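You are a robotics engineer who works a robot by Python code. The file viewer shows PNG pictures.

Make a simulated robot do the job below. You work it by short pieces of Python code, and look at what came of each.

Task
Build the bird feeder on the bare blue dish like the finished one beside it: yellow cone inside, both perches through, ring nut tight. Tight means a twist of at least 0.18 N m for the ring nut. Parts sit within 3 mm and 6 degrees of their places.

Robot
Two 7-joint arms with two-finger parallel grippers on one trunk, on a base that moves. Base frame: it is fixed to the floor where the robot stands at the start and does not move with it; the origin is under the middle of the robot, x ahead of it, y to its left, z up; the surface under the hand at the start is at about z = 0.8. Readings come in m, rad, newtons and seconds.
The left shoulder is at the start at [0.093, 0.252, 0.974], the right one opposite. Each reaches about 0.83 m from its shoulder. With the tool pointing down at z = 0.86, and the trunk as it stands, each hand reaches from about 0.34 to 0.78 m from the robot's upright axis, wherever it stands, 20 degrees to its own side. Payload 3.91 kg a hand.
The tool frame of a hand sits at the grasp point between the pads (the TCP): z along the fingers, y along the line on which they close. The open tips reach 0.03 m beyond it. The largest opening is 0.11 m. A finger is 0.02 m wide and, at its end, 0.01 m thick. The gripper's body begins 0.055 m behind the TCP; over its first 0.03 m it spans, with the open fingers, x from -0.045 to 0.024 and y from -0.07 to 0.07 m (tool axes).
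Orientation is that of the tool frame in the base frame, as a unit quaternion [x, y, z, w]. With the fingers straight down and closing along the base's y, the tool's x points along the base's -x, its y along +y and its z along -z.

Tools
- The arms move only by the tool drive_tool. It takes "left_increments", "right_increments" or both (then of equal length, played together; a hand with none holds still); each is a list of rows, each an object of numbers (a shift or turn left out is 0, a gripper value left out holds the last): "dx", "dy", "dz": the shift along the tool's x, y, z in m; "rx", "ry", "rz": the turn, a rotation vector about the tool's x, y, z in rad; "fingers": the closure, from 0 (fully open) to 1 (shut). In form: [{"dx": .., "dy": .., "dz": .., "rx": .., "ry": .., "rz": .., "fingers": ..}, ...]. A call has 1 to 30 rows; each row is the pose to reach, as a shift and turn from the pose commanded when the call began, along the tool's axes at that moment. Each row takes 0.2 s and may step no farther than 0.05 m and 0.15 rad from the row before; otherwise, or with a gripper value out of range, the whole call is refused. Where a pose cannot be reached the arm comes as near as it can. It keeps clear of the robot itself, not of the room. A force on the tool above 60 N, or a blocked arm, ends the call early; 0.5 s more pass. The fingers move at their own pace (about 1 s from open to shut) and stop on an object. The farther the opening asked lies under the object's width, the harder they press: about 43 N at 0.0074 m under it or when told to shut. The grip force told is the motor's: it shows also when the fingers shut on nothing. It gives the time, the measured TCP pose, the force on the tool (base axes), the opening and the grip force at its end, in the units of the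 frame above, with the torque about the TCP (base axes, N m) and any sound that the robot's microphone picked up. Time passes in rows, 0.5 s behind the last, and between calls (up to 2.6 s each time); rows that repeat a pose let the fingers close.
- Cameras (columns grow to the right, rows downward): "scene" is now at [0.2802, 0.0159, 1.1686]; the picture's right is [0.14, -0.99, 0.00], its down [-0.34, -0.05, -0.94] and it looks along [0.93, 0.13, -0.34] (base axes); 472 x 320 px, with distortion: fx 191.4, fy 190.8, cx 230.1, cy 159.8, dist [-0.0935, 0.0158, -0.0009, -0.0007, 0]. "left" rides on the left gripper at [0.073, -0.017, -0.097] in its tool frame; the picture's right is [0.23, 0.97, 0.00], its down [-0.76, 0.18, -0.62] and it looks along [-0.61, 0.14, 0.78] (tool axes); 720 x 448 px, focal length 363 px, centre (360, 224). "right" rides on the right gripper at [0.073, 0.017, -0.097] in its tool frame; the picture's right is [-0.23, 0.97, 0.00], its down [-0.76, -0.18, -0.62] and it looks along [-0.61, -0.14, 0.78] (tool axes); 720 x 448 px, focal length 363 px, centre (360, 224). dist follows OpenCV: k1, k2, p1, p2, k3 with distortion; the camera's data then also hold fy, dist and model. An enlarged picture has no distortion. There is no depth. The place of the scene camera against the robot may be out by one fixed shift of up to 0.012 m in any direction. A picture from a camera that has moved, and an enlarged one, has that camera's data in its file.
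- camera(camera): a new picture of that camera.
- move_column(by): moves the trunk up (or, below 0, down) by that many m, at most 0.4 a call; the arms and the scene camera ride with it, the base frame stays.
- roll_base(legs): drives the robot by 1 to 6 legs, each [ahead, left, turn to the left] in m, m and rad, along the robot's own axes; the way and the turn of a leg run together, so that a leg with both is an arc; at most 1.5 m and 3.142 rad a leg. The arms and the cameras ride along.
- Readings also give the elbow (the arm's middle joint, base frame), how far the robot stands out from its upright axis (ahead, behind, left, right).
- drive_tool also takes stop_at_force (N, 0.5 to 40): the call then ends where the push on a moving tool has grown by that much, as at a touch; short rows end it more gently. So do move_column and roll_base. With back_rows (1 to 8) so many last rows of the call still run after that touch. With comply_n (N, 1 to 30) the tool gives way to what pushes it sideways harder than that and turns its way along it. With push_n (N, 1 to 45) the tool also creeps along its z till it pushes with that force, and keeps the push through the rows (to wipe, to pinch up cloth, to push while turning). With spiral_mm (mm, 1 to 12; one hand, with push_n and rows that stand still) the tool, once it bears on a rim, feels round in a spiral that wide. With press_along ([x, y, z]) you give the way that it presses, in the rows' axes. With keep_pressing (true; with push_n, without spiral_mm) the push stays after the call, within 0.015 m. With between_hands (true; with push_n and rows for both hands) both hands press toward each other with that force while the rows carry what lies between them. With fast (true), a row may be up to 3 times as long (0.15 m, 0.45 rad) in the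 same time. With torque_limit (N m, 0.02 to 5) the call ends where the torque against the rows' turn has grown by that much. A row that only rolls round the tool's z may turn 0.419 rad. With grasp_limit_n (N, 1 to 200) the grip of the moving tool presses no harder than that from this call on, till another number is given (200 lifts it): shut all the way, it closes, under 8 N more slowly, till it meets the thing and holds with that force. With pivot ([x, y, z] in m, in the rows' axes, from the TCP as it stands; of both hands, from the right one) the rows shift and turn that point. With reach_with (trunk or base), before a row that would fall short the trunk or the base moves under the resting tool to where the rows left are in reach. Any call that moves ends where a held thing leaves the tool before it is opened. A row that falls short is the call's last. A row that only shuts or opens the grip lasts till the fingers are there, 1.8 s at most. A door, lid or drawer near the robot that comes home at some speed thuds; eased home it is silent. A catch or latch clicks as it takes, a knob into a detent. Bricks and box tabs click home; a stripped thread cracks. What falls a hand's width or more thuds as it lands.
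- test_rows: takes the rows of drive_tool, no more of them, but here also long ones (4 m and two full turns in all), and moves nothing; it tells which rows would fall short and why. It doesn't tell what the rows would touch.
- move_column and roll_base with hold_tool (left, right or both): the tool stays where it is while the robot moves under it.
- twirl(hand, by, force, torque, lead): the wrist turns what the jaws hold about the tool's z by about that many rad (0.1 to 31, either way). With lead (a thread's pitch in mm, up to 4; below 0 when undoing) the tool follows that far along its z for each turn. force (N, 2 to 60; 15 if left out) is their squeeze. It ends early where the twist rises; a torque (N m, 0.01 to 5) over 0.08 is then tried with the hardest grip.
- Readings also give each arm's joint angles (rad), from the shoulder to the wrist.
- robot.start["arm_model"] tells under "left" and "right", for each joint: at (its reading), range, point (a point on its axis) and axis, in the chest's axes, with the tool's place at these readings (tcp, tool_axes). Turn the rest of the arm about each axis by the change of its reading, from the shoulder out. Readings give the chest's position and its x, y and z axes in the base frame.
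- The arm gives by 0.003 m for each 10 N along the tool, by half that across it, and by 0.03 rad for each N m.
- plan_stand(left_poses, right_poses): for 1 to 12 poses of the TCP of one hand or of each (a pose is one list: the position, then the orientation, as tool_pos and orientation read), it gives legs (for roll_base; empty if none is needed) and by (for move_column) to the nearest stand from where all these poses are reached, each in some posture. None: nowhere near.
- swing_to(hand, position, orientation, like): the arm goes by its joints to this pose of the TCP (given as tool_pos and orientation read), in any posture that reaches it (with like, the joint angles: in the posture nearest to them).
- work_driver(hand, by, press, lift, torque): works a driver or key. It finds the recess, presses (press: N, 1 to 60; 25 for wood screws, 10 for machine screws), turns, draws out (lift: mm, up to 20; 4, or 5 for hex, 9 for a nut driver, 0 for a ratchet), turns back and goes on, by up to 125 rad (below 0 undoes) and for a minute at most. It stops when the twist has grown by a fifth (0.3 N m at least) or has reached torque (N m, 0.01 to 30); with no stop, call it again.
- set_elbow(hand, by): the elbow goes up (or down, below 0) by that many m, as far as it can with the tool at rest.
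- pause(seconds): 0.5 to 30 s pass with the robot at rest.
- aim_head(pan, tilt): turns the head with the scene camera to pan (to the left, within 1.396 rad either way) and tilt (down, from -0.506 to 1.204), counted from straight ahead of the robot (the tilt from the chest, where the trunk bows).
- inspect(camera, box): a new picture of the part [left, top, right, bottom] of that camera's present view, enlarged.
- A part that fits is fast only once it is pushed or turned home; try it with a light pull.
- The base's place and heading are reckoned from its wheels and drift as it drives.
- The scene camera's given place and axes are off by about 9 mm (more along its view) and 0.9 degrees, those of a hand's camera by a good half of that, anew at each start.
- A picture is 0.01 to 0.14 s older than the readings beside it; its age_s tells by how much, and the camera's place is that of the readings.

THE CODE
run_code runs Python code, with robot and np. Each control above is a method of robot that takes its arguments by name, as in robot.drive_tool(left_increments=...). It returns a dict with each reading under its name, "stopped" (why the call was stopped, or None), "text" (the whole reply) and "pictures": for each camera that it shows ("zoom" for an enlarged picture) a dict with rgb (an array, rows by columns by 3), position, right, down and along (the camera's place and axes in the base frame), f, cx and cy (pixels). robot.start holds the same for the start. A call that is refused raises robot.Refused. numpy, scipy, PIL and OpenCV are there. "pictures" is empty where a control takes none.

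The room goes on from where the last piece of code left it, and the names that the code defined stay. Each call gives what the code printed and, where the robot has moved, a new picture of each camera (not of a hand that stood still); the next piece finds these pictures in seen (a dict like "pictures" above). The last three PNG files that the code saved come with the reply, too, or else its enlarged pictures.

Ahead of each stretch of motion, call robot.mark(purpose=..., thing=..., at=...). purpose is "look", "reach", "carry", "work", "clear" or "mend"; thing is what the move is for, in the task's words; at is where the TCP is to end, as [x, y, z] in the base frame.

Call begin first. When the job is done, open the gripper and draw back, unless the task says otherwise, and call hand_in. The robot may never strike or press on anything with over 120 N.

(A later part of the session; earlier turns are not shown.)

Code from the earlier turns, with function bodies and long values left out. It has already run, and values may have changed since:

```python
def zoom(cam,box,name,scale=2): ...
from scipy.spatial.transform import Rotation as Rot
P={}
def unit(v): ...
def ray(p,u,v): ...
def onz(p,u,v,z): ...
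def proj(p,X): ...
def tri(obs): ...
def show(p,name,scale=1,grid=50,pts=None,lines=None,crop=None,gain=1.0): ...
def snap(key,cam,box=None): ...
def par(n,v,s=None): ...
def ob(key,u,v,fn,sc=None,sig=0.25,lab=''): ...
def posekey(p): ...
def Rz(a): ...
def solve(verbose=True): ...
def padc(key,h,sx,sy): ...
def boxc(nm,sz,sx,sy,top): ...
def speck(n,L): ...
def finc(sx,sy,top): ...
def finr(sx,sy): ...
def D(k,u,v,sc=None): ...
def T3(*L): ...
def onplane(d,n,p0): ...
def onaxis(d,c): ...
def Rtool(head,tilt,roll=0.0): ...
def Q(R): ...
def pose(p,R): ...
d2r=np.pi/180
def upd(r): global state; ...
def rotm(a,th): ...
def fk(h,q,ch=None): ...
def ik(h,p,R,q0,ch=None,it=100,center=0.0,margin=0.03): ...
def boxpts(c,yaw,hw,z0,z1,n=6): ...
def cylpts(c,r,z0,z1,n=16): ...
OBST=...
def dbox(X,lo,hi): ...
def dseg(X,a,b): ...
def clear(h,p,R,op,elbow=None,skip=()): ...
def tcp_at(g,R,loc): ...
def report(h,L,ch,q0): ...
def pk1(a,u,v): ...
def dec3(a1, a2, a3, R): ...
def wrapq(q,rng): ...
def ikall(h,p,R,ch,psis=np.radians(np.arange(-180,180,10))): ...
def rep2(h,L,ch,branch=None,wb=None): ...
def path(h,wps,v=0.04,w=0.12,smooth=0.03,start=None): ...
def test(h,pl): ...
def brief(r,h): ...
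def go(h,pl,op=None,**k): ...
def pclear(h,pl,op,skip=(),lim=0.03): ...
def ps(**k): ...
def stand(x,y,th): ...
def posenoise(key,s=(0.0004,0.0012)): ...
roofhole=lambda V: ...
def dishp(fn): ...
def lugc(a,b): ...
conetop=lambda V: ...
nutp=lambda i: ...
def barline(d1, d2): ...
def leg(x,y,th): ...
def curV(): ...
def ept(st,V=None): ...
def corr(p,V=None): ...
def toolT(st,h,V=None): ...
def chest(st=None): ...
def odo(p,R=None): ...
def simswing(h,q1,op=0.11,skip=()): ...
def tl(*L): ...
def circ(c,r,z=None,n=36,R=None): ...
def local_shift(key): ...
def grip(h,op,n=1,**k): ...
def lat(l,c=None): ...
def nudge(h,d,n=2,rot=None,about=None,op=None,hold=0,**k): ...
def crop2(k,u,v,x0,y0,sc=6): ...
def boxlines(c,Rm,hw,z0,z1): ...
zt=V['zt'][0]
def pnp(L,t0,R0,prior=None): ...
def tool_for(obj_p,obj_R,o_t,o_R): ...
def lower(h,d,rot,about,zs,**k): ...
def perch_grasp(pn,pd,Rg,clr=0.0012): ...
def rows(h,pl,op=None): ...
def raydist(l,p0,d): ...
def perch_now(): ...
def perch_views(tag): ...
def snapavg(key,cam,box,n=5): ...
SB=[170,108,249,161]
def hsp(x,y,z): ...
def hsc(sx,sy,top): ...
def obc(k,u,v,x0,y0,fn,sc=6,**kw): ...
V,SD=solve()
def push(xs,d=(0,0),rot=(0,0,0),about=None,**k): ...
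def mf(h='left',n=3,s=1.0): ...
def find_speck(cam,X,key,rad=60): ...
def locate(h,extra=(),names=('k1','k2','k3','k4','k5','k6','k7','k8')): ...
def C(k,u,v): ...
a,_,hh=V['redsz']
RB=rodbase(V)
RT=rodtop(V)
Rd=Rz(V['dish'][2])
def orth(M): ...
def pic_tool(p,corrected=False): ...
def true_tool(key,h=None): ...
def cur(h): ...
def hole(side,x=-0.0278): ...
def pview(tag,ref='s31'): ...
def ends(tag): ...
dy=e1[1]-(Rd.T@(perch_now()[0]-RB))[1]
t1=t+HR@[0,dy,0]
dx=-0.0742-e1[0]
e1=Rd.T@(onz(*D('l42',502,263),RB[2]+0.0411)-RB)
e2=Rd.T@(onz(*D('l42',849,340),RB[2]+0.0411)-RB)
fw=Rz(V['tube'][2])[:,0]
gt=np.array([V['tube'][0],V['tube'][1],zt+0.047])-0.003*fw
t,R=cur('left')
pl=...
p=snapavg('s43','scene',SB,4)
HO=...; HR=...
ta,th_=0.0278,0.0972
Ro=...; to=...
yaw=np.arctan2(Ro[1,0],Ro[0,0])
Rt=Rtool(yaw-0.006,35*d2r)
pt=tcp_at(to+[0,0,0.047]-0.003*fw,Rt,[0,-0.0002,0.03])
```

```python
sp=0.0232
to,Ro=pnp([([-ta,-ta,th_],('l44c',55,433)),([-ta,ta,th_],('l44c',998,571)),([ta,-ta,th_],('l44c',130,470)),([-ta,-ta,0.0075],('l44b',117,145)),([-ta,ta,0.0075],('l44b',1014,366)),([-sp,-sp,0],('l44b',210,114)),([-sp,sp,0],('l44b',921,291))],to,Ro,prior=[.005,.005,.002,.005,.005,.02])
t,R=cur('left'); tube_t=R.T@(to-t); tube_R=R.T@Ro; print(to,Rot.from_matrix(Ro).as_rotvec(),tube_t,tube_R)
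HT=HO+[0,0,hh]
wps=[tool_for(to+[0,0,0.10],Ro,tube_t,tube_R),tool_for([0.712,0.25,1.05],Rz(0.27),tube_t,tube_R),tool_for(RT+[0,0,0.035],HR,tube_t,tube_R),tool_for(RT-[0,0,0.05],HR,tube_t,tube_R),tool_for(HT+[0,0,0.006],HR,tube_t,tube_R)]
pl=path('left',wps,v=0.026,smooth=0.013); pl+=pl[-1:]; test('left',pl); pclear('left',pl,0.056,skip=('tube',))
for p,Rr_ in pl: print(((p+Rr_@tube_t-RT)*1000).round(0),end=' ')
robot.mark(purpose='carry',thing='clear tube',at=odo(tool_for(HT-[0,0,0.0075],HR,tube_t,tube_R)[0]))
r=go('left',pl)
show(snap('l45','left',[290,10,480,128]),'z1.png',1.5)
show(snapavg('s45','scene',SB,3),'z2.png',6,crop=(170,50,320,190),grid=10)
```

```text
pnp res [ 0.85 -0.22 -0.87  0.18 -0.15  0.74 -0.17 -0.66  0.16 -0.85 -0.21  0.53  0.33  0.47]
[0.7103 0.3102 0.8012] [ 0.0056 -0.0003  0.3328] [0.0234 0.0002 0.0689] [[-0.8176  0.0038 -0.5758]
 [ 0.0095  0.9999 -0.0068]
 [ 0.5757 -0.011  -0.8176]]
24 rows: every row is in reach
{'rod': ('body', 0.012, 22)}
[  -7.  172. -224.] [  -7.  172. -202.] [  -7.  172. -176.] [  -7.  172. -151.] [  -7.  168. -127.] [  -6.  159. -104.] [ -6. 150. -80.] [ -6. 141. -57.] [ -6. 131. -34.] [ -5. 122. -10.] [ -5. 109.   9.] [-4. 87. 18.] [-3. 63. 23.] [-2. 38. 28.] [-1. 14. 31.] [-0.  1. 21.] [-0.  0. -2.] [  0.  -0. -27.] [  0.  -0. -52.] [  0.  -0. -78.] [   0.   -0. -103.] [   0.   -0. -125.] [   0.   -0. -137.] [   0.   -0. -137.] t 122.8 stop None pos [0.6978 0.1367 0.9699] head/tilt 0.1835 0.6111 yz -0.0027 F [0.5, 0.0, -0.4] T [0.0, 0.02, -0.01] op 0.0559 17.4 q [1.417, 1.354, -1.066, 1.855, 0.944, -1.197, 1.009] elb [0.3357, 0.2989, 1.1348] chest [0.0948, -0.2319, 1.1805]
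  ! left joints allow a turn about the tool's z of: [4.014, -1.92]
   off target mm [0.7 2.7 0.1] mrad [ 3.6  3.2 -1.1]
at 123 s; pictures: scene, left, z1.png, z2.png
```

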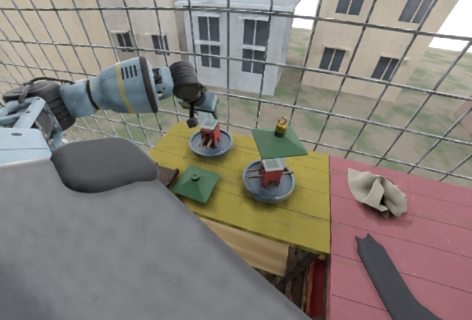

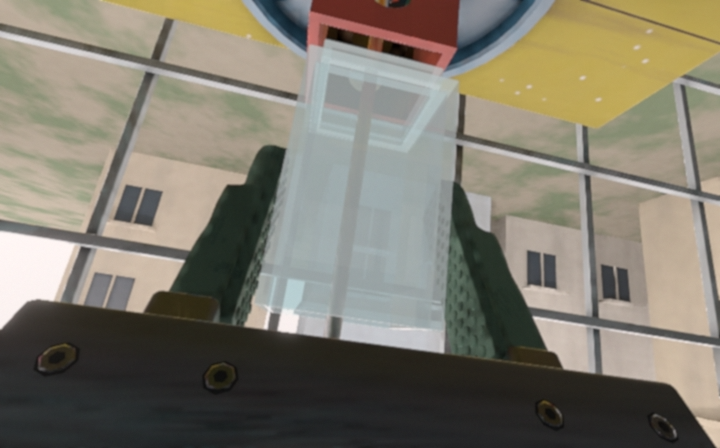

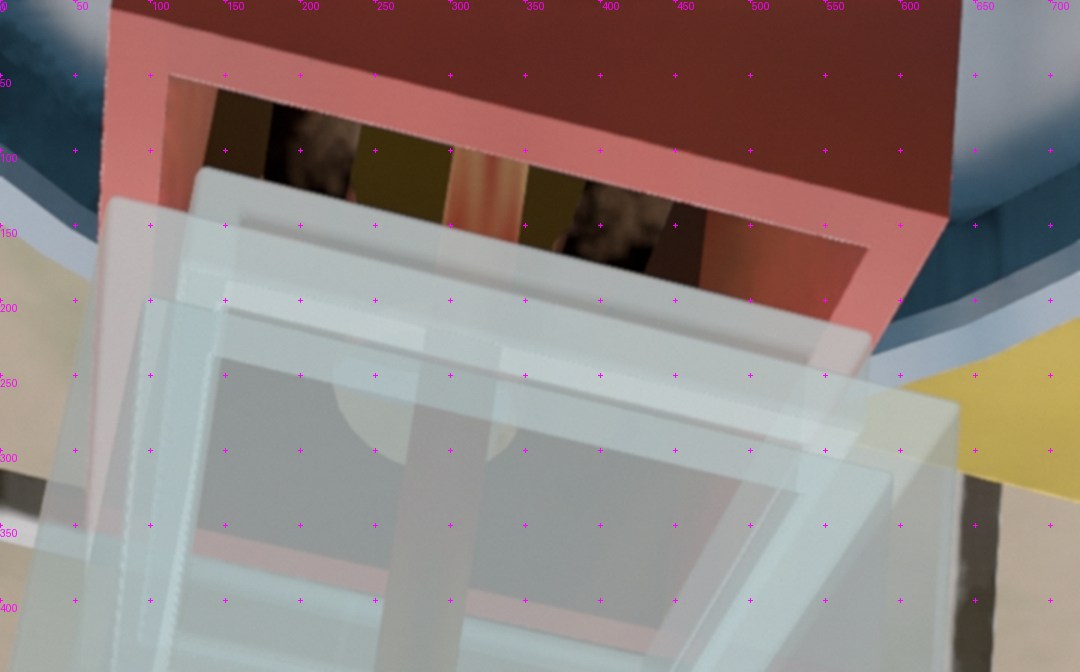

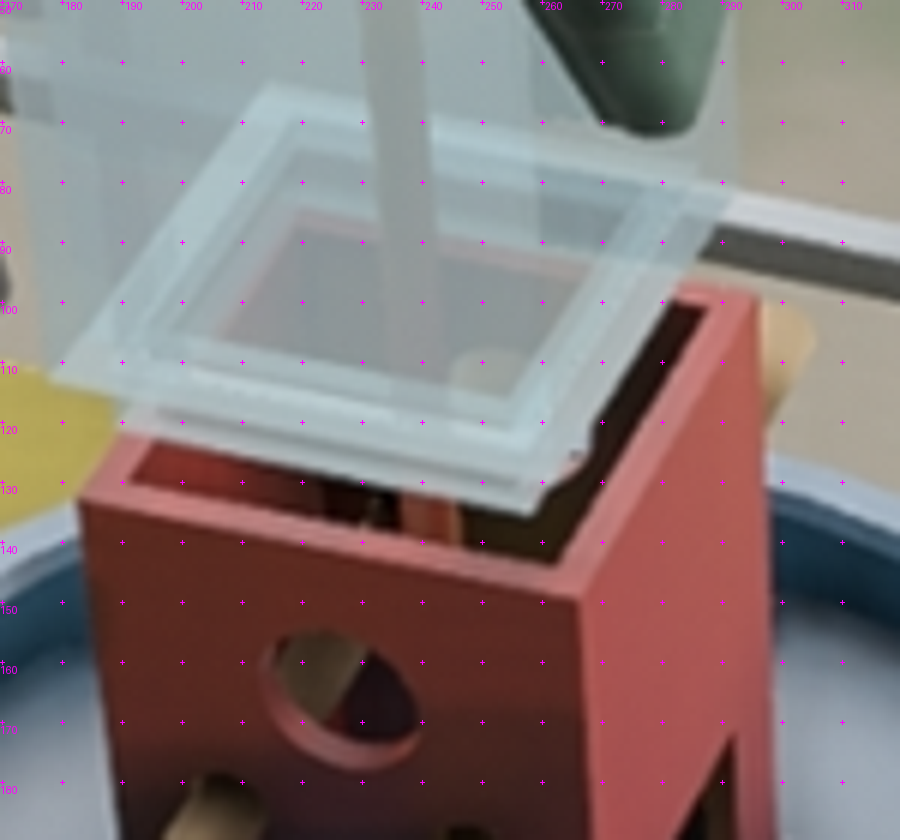

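```python
ai=0.02385
locate('left',extra=[(HO+HR@x,('l45',u,v)) for x,u,v in [([-a,-a,hh],110,11),([-a,a,hh],950,219),([-ai,-ai,hh],170,74),([-ai,ai,hh],869,248)]])
t,R=cur('left'); to=t+R@tube_t; Ro=R@tube_R; print('model',HR.T@(to-HT),Rot.from_matrix(HR.T@Ro).as_rotvec())
C2=lambda k,u,v:crop2(k,u,v,170,50)
locate('scene',extra=[(HO+HR@x,C2('s45',u,v)) for x,u,v in [([-a,a,hh],77,498),([-a,-a,hh],579,600),([a,-a,hh],758,294)]])
for nm,L in [('body R',[('l45',109,194),C2('s45',563,476)]),('body L',[('l45',961,403),C2('s45',49,378)]),('spig R',[('l45',200,165),C2('s45',533,517)]),('spig L',[('l45',873,334),C2('s45',114,432)]),('hous R',[('l45',110,11),C2('s45',579,600)]),('hous L',[('l45',950,219),C2('s45',77,498)])]:
    X,e=T3(*L); print(nm,HR.T@(X-HT),e)
def twopt(l1,l2,w,d):
    o,r1=ray(*D(*l1)); _,r2=ray(*D(*l2)); s=np.linalg.lstsq(np.stack([-r1,r2],1),w*d,rcond=None)[0]; return o+(s[0]*r1+s[1]*r2)/2
print('by width: housing',HR.T@(twopt(('l45',110,11),('l45',950,219),2*a,HR[:,1])-HT),'tube',HR.T@(twopt(('l45',109,194),('l45',961,403),2*a,HR[:,1])-HT))
```

```text
locate 7 [ 0.4 -0.8 -0.4 -0.3  0.1  0.5 -0.4 -0.2 -0.1  0.6 -0.   0.4  0.5  0.2] [-0.0005 -0.0009 -0.0002 -0.0012 -0.0003  0.0014]
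model [0.0009 0.0021 0.0054] [ 0.0056  0.0014 -0.0017]
locate 7 [-0.5  0.1 -0.2  0.  -0.1  0.2  0.4 -0.2  0.  -0.1  0.2  0.   0.1 -0.1] [-0.0005 -0.0006  0.003   0.0002  0.0001 -0.0006]
body R [-0.0258 -0.0259  0.0129] [0.73, 0.73]
body L [-0.0284  0.029   0.0151] [0.31, 0.31]
spig R [-0.022  -0.021   0.0048] [0.04, 0.04]
spig L [-0.0219  0.0254  0.005 ] [0.1, 0.1]
hous R [-0.0277 -0.0279  0.    ] [0.03, 0.03]
hous L [-0.0271  0.0281 -0.0006] [0.13, 0.13]
by width: housing [-0.0281 -0.      0.0004] tube [-0.0267  0.0021  0.013 ]
at 123 s; pictures: 670_zoom.png, 672_zoom.png, 674_zoom.png
```

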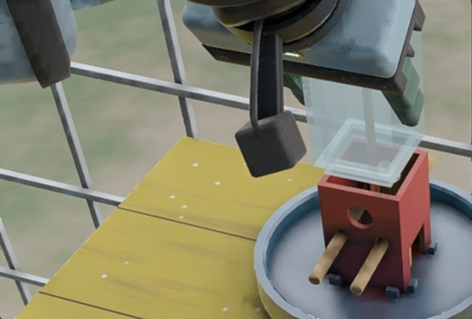

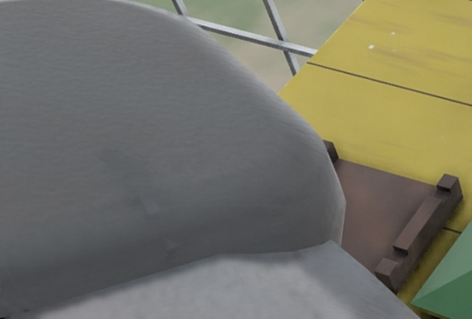

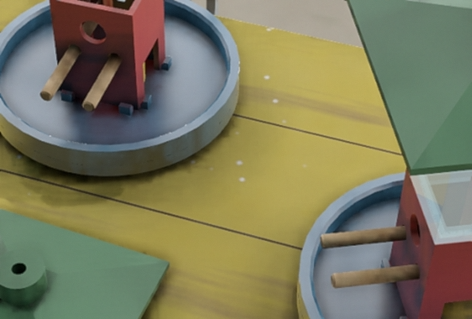

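```python
r=lower('left',HR@[-0.0012,-0.0022,0],[0,0,0],to,[0.0015,0.003,0.003])
show(snap('l46','left',[290,10,480,128]),'z1.png',1.5)
show(snapavg('s46','scene',SB,3),'z2.png',6,crop=(170,50,320,190),grid=10)
```

```text
t 123.5 stop None pos [0.6971 0.1335 0.967 ] head/tilt 0.1835 0.6107 yz -0.0034 F [0.0, 0.1, -0.8] T [0.04, 0.0, -0.02] op 0.0559 17.4 q [1.414, 1.349, -1.068, 1.859, 0.937, -1.199, 1.018] elb [0.3396, 0.2966, 1.1293] chest [0.0948, -0.2319, 1.1805]
  ! left joints allow a turn about the tool's z of: [4.014, -1.92]
   off target mm [ 0.1 -0.1  0.7] mrad [-2.4  1.   0.5]
at 124 s; pictures: scene, left, z1.png, z2.png
```

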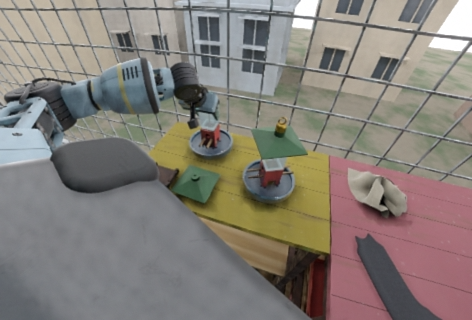

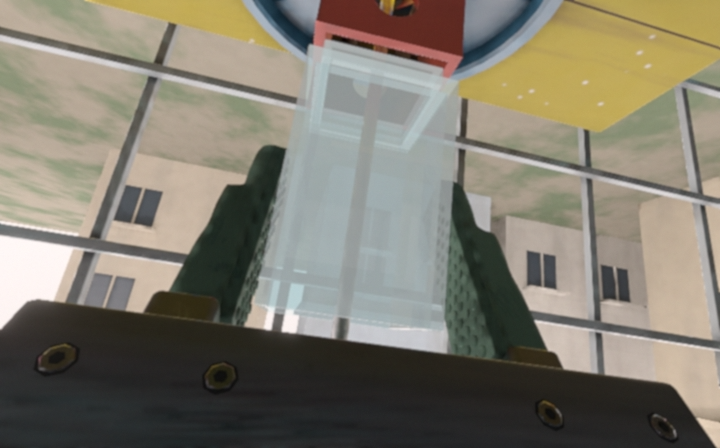

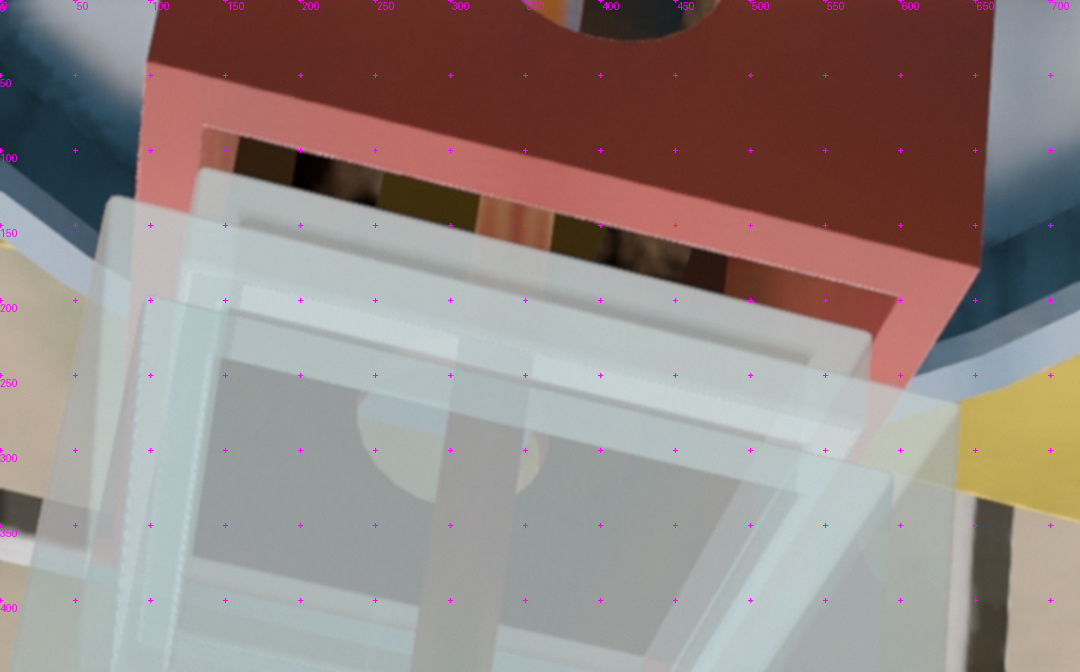

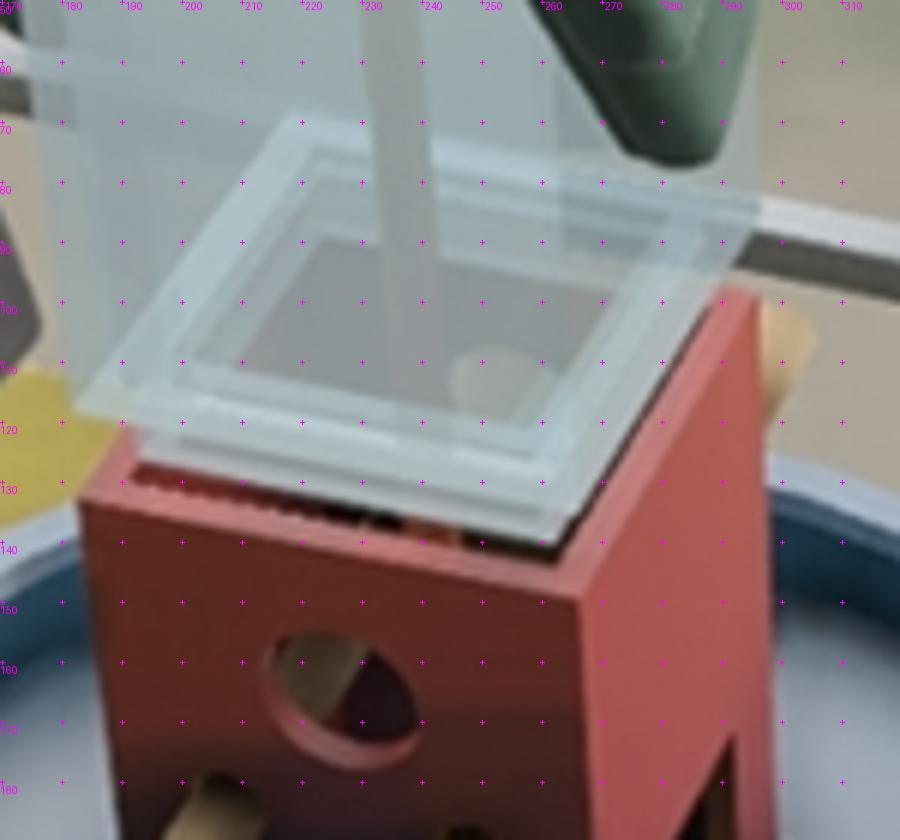

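```python
locate('left',extra=[(HO+HR@x,('l46',u,v)) for x,u,v in [([-a,-a,hh],146,61),([-a,a,hh],981,269),([-ai,-ai,hh],203,125),([-ai,ai,hh],899,297)]],names=('k4','k5','k6'))
locate('scene',extra=[(HO+HR@x,C2('s46',u,v)) for x,u,v in [([-a,a,hh],77,498),([-a,-a,hh],579,600),([a,-a,hh],758,294)]])
Xs=[HR.T@(T3(*L)[0]-HT) for L in [[('l46',200,165),C2('s46',555,546)],[('l46',873,334),C2('s46',136,460)]]]; print(Xs)
off=np.mean(Xs,0)+[sp,0,0]; t,R=cur('left'); to=t+R@tube_t; print(off,HR.T@(to-HT))
print('by width: housing',HR.T@(twopt(('l46',146,61),('l46',981,269),2*a,HR[:,1])-HT),'tube',HR.T@(twopt(('l46',109,194),('l46',961,403),2*a,HR[:,1])-HT))
show(P['l46'],'z1.png',0.5)
```

```text
locate 7 [ 0.1 -0.  -0.5 -0.4  0.4  0.2 -0.3 -0.4 -0.1  0.6 -0.   0.3  0.6  0.2] [-0.0004 -0.0004  0.0002 -0.0016  0.0002  0.0009]
locate 7 [-0.5  0.1 -0.1 -0.  -0.   0.2  0.5 -0.1 -0.  -0.1  0.3  0.1 -0.1 -0.1] [-0.0005 -0.0006  0.0031  0.0002  0.0001 -0.0006]
[array([-0.0231, -0.0237,  0.0024]), array([-0.0235,  0.0225,  0.0031])]
[-0.0001 -0.0006  0.0028] [ 0.     -0.0006  0.0029]
by width: housing [-0.0281 -0.      0.0003] tube [-0.0275 -0.0006  0.0105]
at 124 s; pictures: z1.png
```

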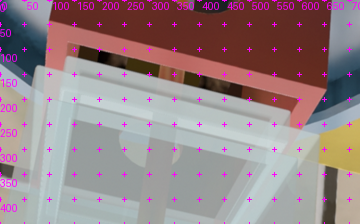

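```python
r=lower('left',HR@[-0.0001,0.0005,0],[0,0,0],to,[0.001,0.002,0.003,0.004,0.0055,0.007,0.0085,0.0095,0.0105,0.0113],stop_at_force=3)
t,R=cur('left'); print(HR.T@(t+R@tube_t-HT))
show(snap('l47','left',[290,10,480,128]),'z1.png',1.5)
show(snapavg('s47','scene',SB,3),'z2.png',6,crop=(170,80,320,250),grid=10)
```

```text
t 125.2 stop stopped in row 6 (left hand): the force on the tool changed by as much as was asked; the commanded pose now lies on the row's line, as far along as the tool got pos [0.6976 0.1329 0.9645] head/tilt 0.1829 0.6101 yz -0.0049 F [0.2, 0.2, -0.4] T [0.03, 0.01, 0.03] op 0.0559 17.7 q [1.407, 1.347, -1.068, 1.859, 0.93, -1.194, 1.021] elb [0.3397, 0.294, 1.1302] chest [0.0946, -0.2319, 1.1805]
  ! left joints allow a turn about the tool's z of: [4.014, -3.84]
  ! stopped in row 6 (left hand): the force on the tool changed by as much as was asked; the commanded pose now lies on the row's line, as far along as the tool got
   off target mm [ 0.4 -0.8  9. ] mrad [-3.1  1.5 -0.7]
[ 0.     -0.0012  0.0005]
at 125 s; pictures: scene, z1.png, z2.png
```

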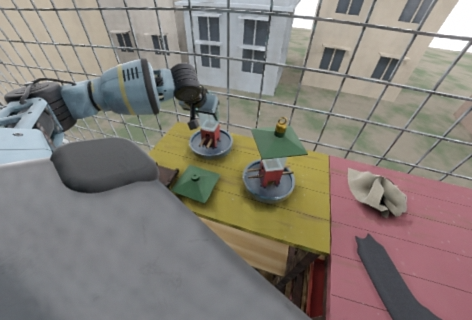

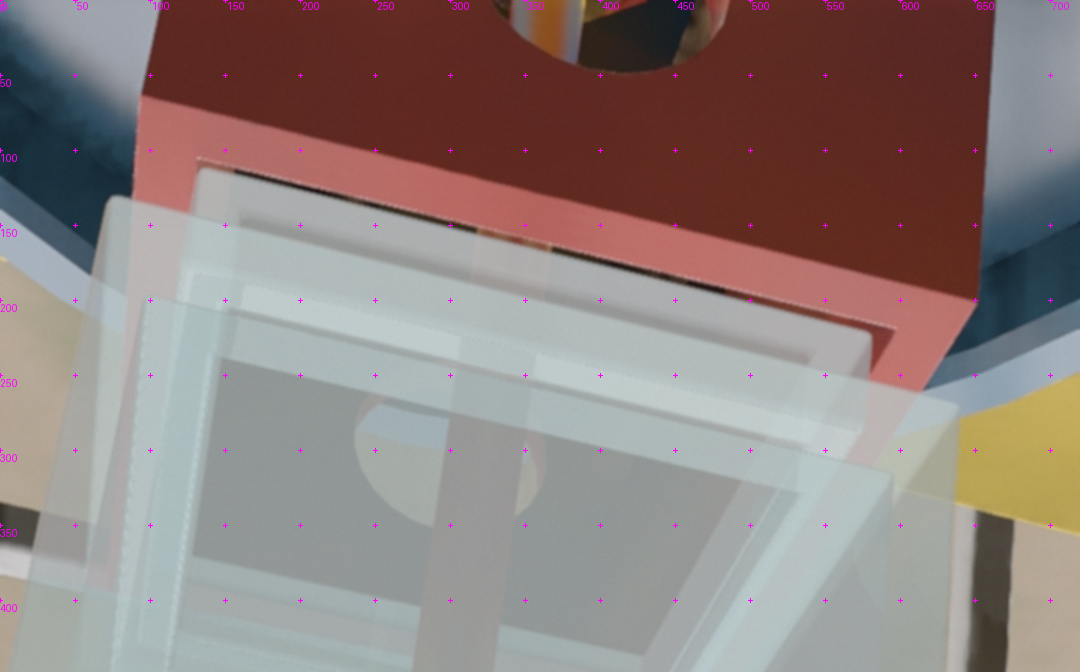

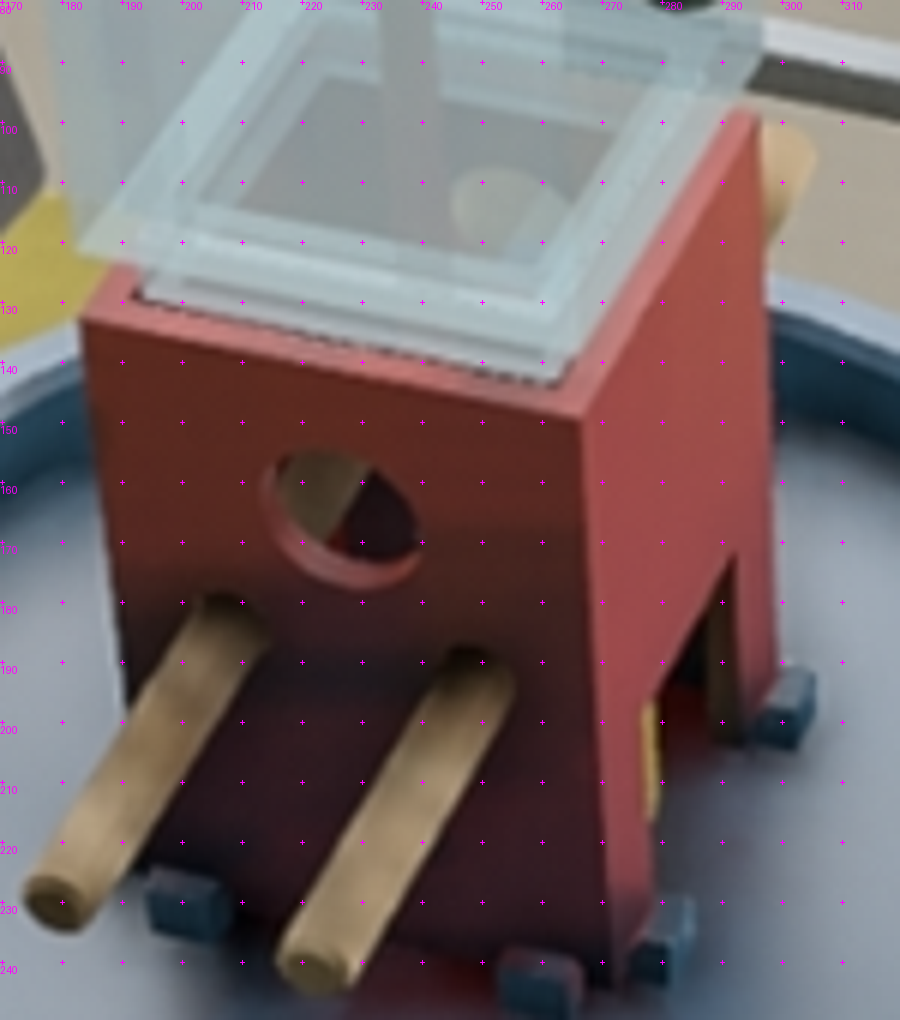

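```python
r=nudge('left',HR@[-0.0002,0.0008,0.0002],n=1,hold=1)
show(snap('l48','left',[290,10,480,128]),'z1.png',1.5)
```

```text
t 125.7 stop None pos [0.6976 0.1352 0.9637] head/tilt 0.1837 0.6109 yz -0.0034 F [0.4, -0.8, -1.8] T [0.0, -0.02, -0.01] op 0.0559 17.8 q [1.405, 1.349, -1.068, 1.855, 0.934, -1.192, 1.018] elb [0.3397, 0.294, 1.1302] chest [0.0948, -0.2318, 1.1805]
  ! left joints allow a turn about the tool's z of: [4.014, -3.84]
   off target mm [ 0.4  1.6 -1. ] mrad [ 1.6 -0.5  0.8]
at 126 s; pictures: scene, z1.png
```

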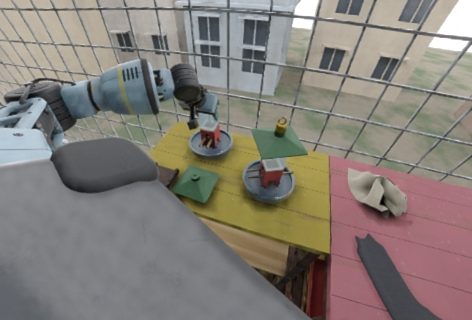

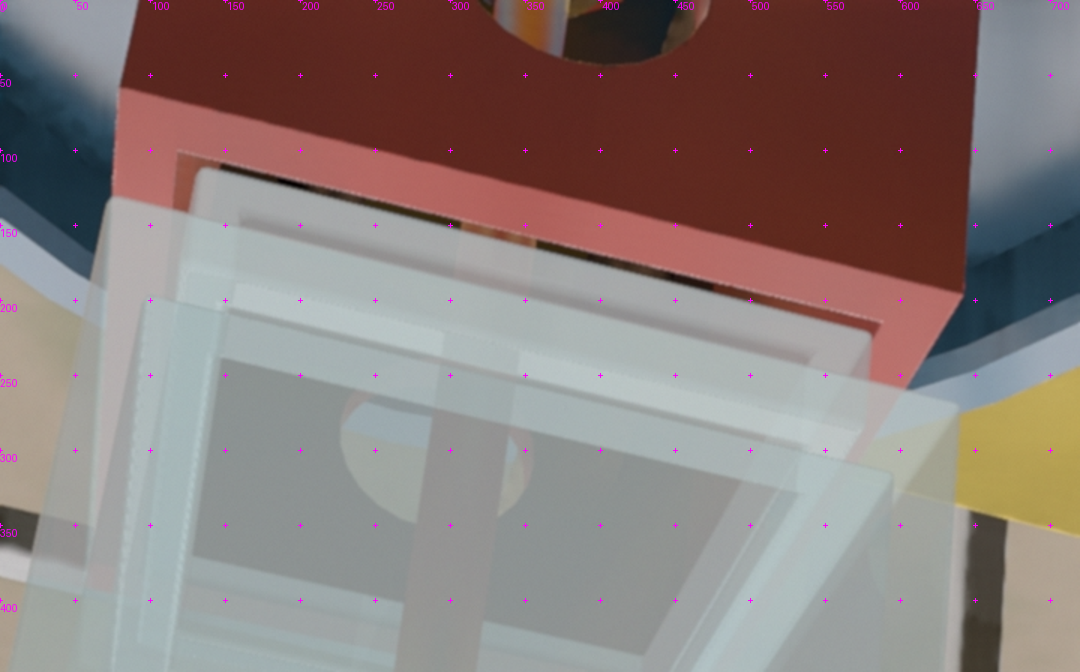

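```python
t,R=cur('left')
r=lower('left',HR@[-0.0002,-0.0001,0],[0,0,0],t,[0.0007,0.0015,0.0025,0.004,0.0055,0.0068,0.0078,0.0086,0.0092],stop_at_force=3)
t,R=cur('left'); print(HR.T@(t+R@tube_t-HT))
show(snap('l49','left',[290,10,480,128]),'z1.png',1.5)
show(snapavg('s49','scene',SB,3),'z2.png',6,crop=(170,80,320,250),grid=10)
```

```text
t 127.7 stop None pos [0.6972 0.1361 0.9571] head/tilt 0.1829 0.6114 yz -0.0031 F [0.2, 0.4, -0.6] T [0.02, -0.03, 0.04] op 0.0559 17.4 q [1.391, 1.346, -1.073, 1.854, 0.918, -1.176, 1.028] elb [0.3396, 0.2975, 1.1267] chest [0.0947, -0.2319, 1.1805]
  ! left joints allow a turn about the tool's z of: [4.014, -1.92]
   off target mm [-0.3  1.   2.6] mrad [ 0.5 -0.4 -0.8]
[ 0.0003  0.0022 -0.0069]
at 128 s; pictures: scene, left, z1.png, z2.png
```

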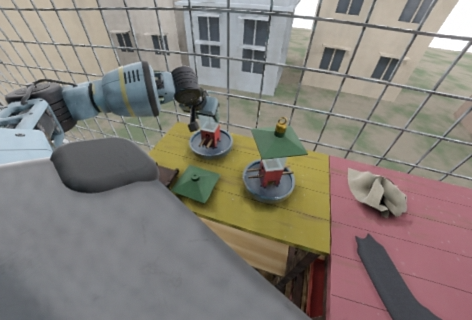

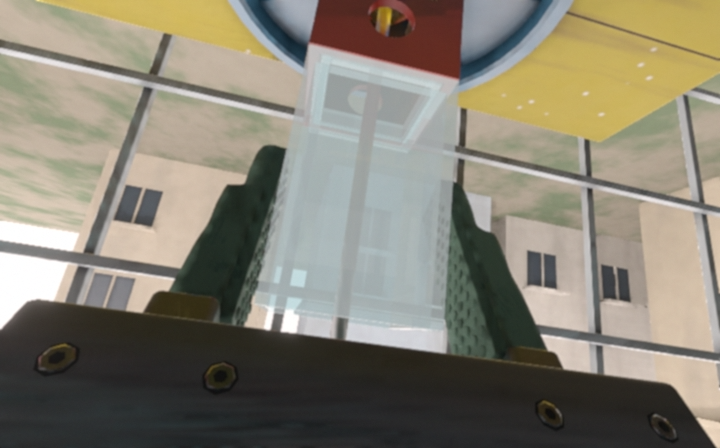

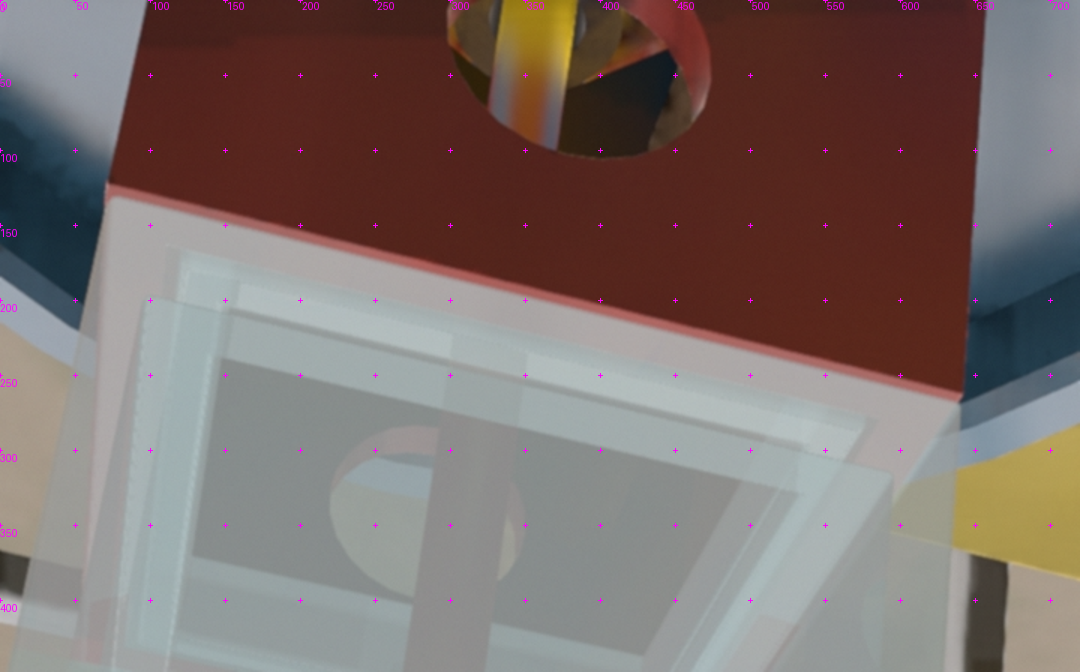

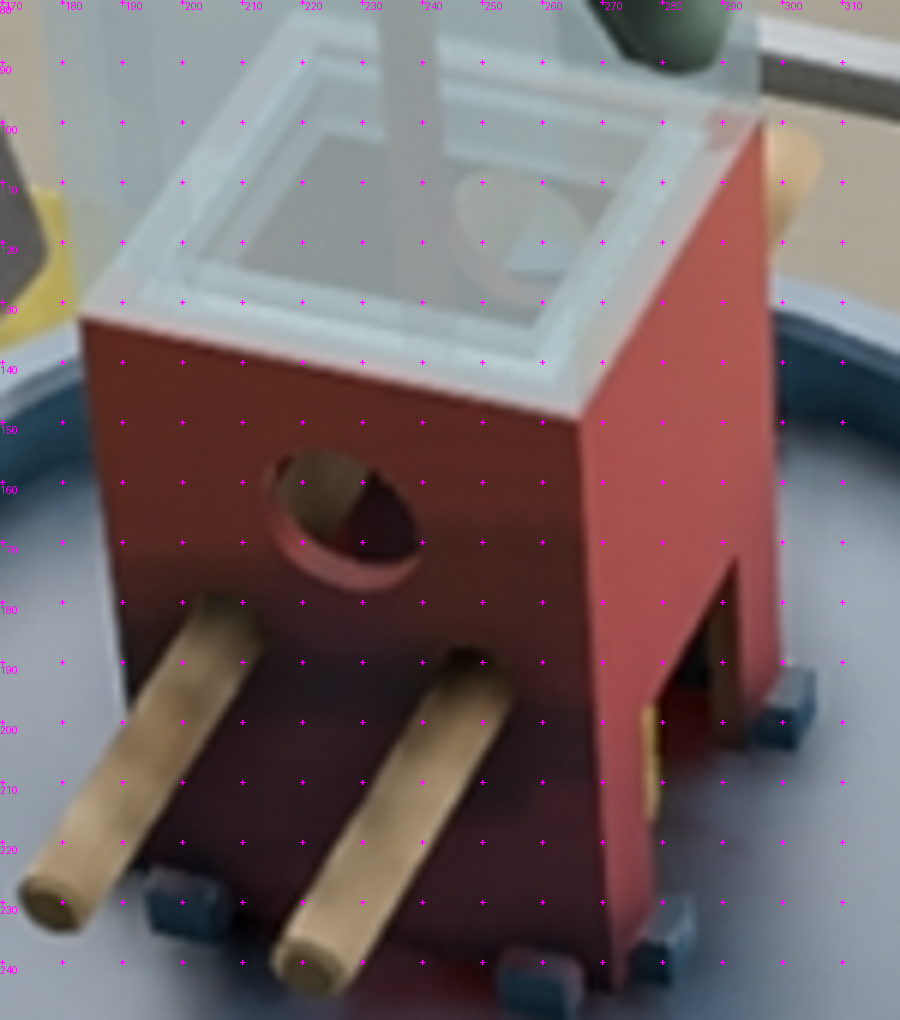

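```python
OBST['tube']=boxpts(RB,V['dish'][2],0.028,0.895,0.985)
TR=15*d2r; Rf=Rtool(V['roof'][2],TR)
gf=np.array([V['roof'][0],V['roof'][1],zt+0.0335+0.0018+0.01*np.sin(TR)]); pf_=tcp_at(gf,Rf,[0,-0.0002,0.0295])
rep2('left',[('top',RT+[0,0,0.05],Rtool(0.19,TR),[0,0,0.03],0.028,('rod',))],chest(),branch='N',wb=-1)
t,R=cur('left')
pl=path('left',[(t-0.085*R[:,2],R),(pf_+[0.01,0,0.11],Rtool(0.13,20*d2r)),(pf_+[0,0,0.02],Rf)],v=0.03,smooth=0.015); pl+=pl[-1:]; test('left',pl+[(pf_,Rf)]); pclear('left',pl,0.072)
print('boss',[onaxis(D('s0_roof',u,v),V['roof']) for u,v in[(437,150),(561,150),(443,208),(556,208)]], onplane(D('s0_roof',500,253),unit(np.r_[V['roof'][:2]-[0.28,0.016],0]),np.r_[V['roof'][:2],0]-0.014*unit(np.r_[V['roof'][:2]-[0.28,0.016],0])))
robot.mark(purpose='clear',thing='clear tube',at=odo(t-0.085*R[:,2]))
r=grip('left',0.072)
robot.mark(purpose='reach',thing='green roof',at=odo(pf_))
r=go('left',pl,op=[0.072]*5+[0.048],grasp_limit_n=30)
show(snap('l50','left',[160,30,600,305]),'z2.png',1.5)
show(snapavg('s50','scene',[165,90,255,151],3),'z1.png',3,crop=(120,0,360,319),grid=20)
```

```text
top d 0.518  N psi[-100,100] mg 0.45 @-90 [ 2.5  1.2 -1.9  1.5  1.6 -1.6  0.7] {}
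14 rows: every row is in reach
{'rod': ('body', 0.019, 0), 'tube': ('fing-', 0.006, 0), 'roof': ('fing-', 0.024, 11)}
boss [(array([0.5215, 0.0894, 0.8495]), np.float64(0.013935751279647413)), (array([0.5284, 0.0622, 0.8455]), np.float64(-0.014069366256359949)), (array([0.5216, 0.0888, 0.8313]), np.float64(0.01332496825478426)), (array([0.528 , 0.0636, 0.8273]), np.float64(-0.012647719540095794))] [0.5112 0.0731 0.8333]
t 128.3 stop None pos [0.6977 0.1362 0.9551] head/tilt 0.1824 0.6125 yz -0.0012 F [-0.2, 0.0, -0.1] T [0.02, 0.01, 0.04] op 0.0717 0.1 q [1.388, 1.349, -1.073, 1.855, 0.916, -1.173, 1.03] elb [0.3368, 0.2958, 1.126] chest [0.0947, -0.2319, 1.1805]
  ! left_mean force: [0.15, 0.13, 0.18]
  ! right_mean force: [0.25, -0.13, 0.19]
  ! left joints allow a turn about the tool's z of: [4.014, -1.92]
t 131.3 stop None pos [0.5164 0.0736 0.8845] head/tilt 0.1163 0.2591 yz -0.0044 F [0.4, -0.2, 0.9] T [-0.02, 0.0, 0.01] op 0.0475 0.0 q [1.192, 1.491, -1.131, 2.306, 1.042, -1.267, 1.265] elb [0.2986, 0.3171, 1.1426] chest [0.0946, -0.2319, 1.1805]
  ! left joints allow a turn about the tool's z of: [4.189, -1.745]
   off target mm [-0.9 -1.6 -2.6] mrad [-4.7  2.2 -0.6]
at 131 s; pictures: scene, left, z2.png, z1.png
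```

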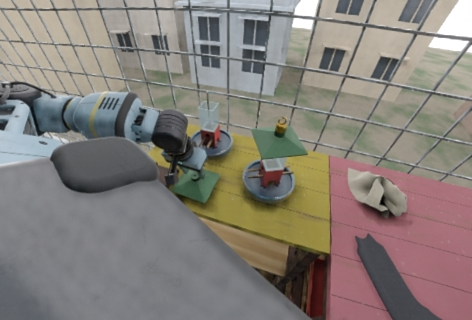

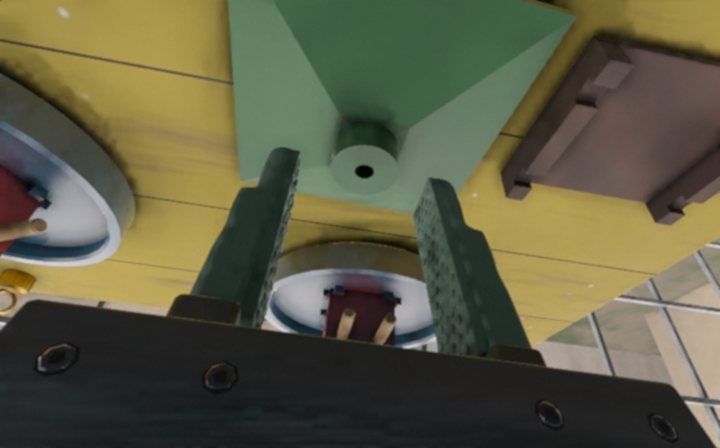

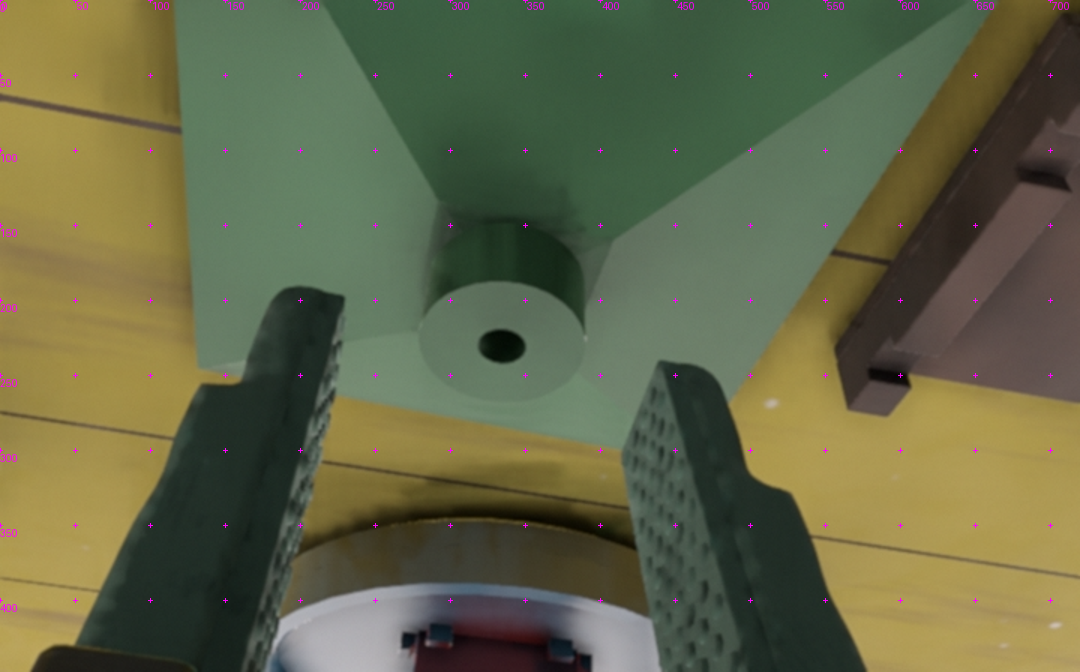

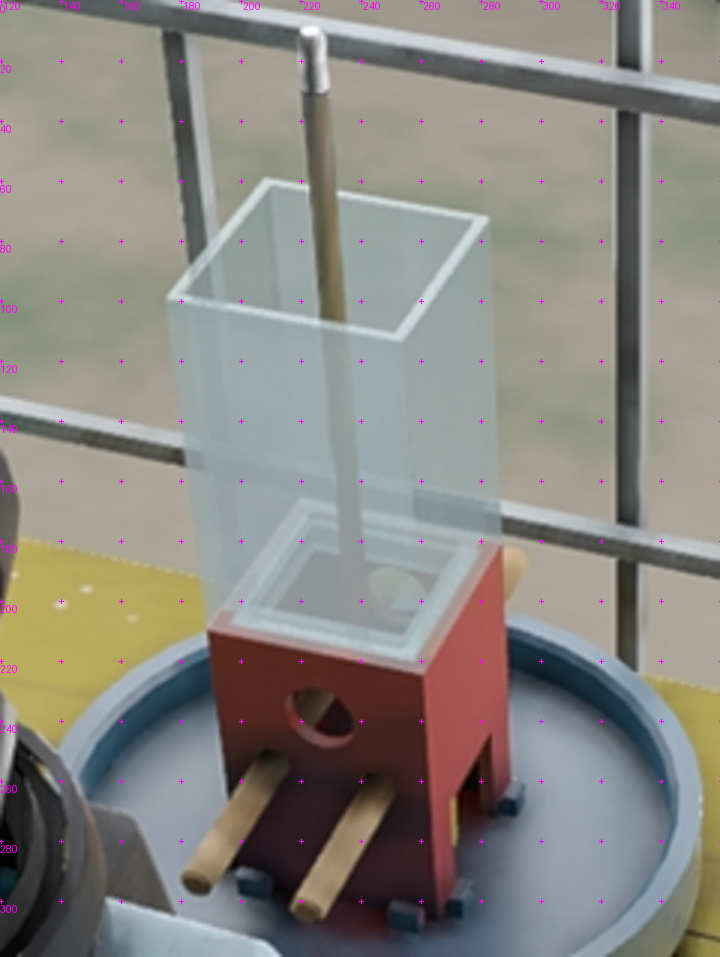

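```python
C3=lambda k,u,v:crop2(k,u,v,120,0,3)
locate('scene',extra=[(RT,C3('s50',311,29)),(lugc('0','-o')(V),C3('s50',516,815)),(lugc('-1','-o')(V),C3('s50',463,917)),(lugc('-o','-1')(V),C3('s50',416,933))])
TO,TRm=pnp([([sx*ta,sy*ta,0],C3('s50',u,v)) for sx,sy,u,v in [(-1,1,165,298),(-1,-1,401,341),(1,-1,490,216),(1,1,265,177)]],HT+[0,0,th_-0.0078],HR,prior=[.005,.005,.0005,1e-4,1e-4,.05])
print('tube top vs rod',Rd.T@(TO-RT),Rot.from_matrix(Rd.T@TRm).as_rotvec(),TO)
rs=V['roofsz']; RO=np.array([*V['roof'][:2],zt]); RRm=Rz(V['roof'][2])
locate('left',extra=[(roofhole(V),('l50',501.5,345.5)),(RO+RRm@[rs[0],-rs[1],rs[2]],('l50',198,368))])
r=go('left',path('left',[(pf_,Rf)],v=0.007),stop_at_force=4)
t,R=cur('left'); print(R.T@(roofhole(V)-t))
show(snap('l51','left',[260,120,460,245]),'z1.png',1.5)
```

```text
locate 5 [-0.2  0.3 -0.3  0.5 -0.4  0.   0.6 -0.3  0.3 -0.7] [-0.0006 -0.0003  0.0031  0.0001  0.     -0.0009]
pnp res [-0.01 -0.04  0.04  0.02 -0.    0.03 -0.03 -0.01]
tube top vs rod [ 0.0008 -0.0001 -0.0534] [-0.     -0.     -0.0091] [0.7178 0.1379 0.9835]
locate 3 [ 0.1  0.2 -0.5  0.4  0.4 -0.3] [ 0.0001  0.0008 -0.0006 -0.0006  0.0001 -0.0007]
t 132.5 stop None pos [0.5175 0.0739 0.869 ] head/tilt 0.1165 0.2595 yz -0.0040 F [-0.6, 0.0, 0.9] T [-0.01, 0.01, 0.0] op 0.0475 0.1 q [1.162, 1.471, -1.15, 2.279, 1.0, -1.237, 1.274] elb [0.3019, 0.3128, 1.133] chest [0.0947, -0.2319, 1.1805]
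  ! left joints allow a turn about the tool's z of: [4.189, -1.745]
   off target mm [ 0.1 -1.2  2. ] mrad [-4.2  1.9 -0.3]
[-0.002   0.0011  0.0221]
at 133 s; pictures: scene, left, z1.png
```

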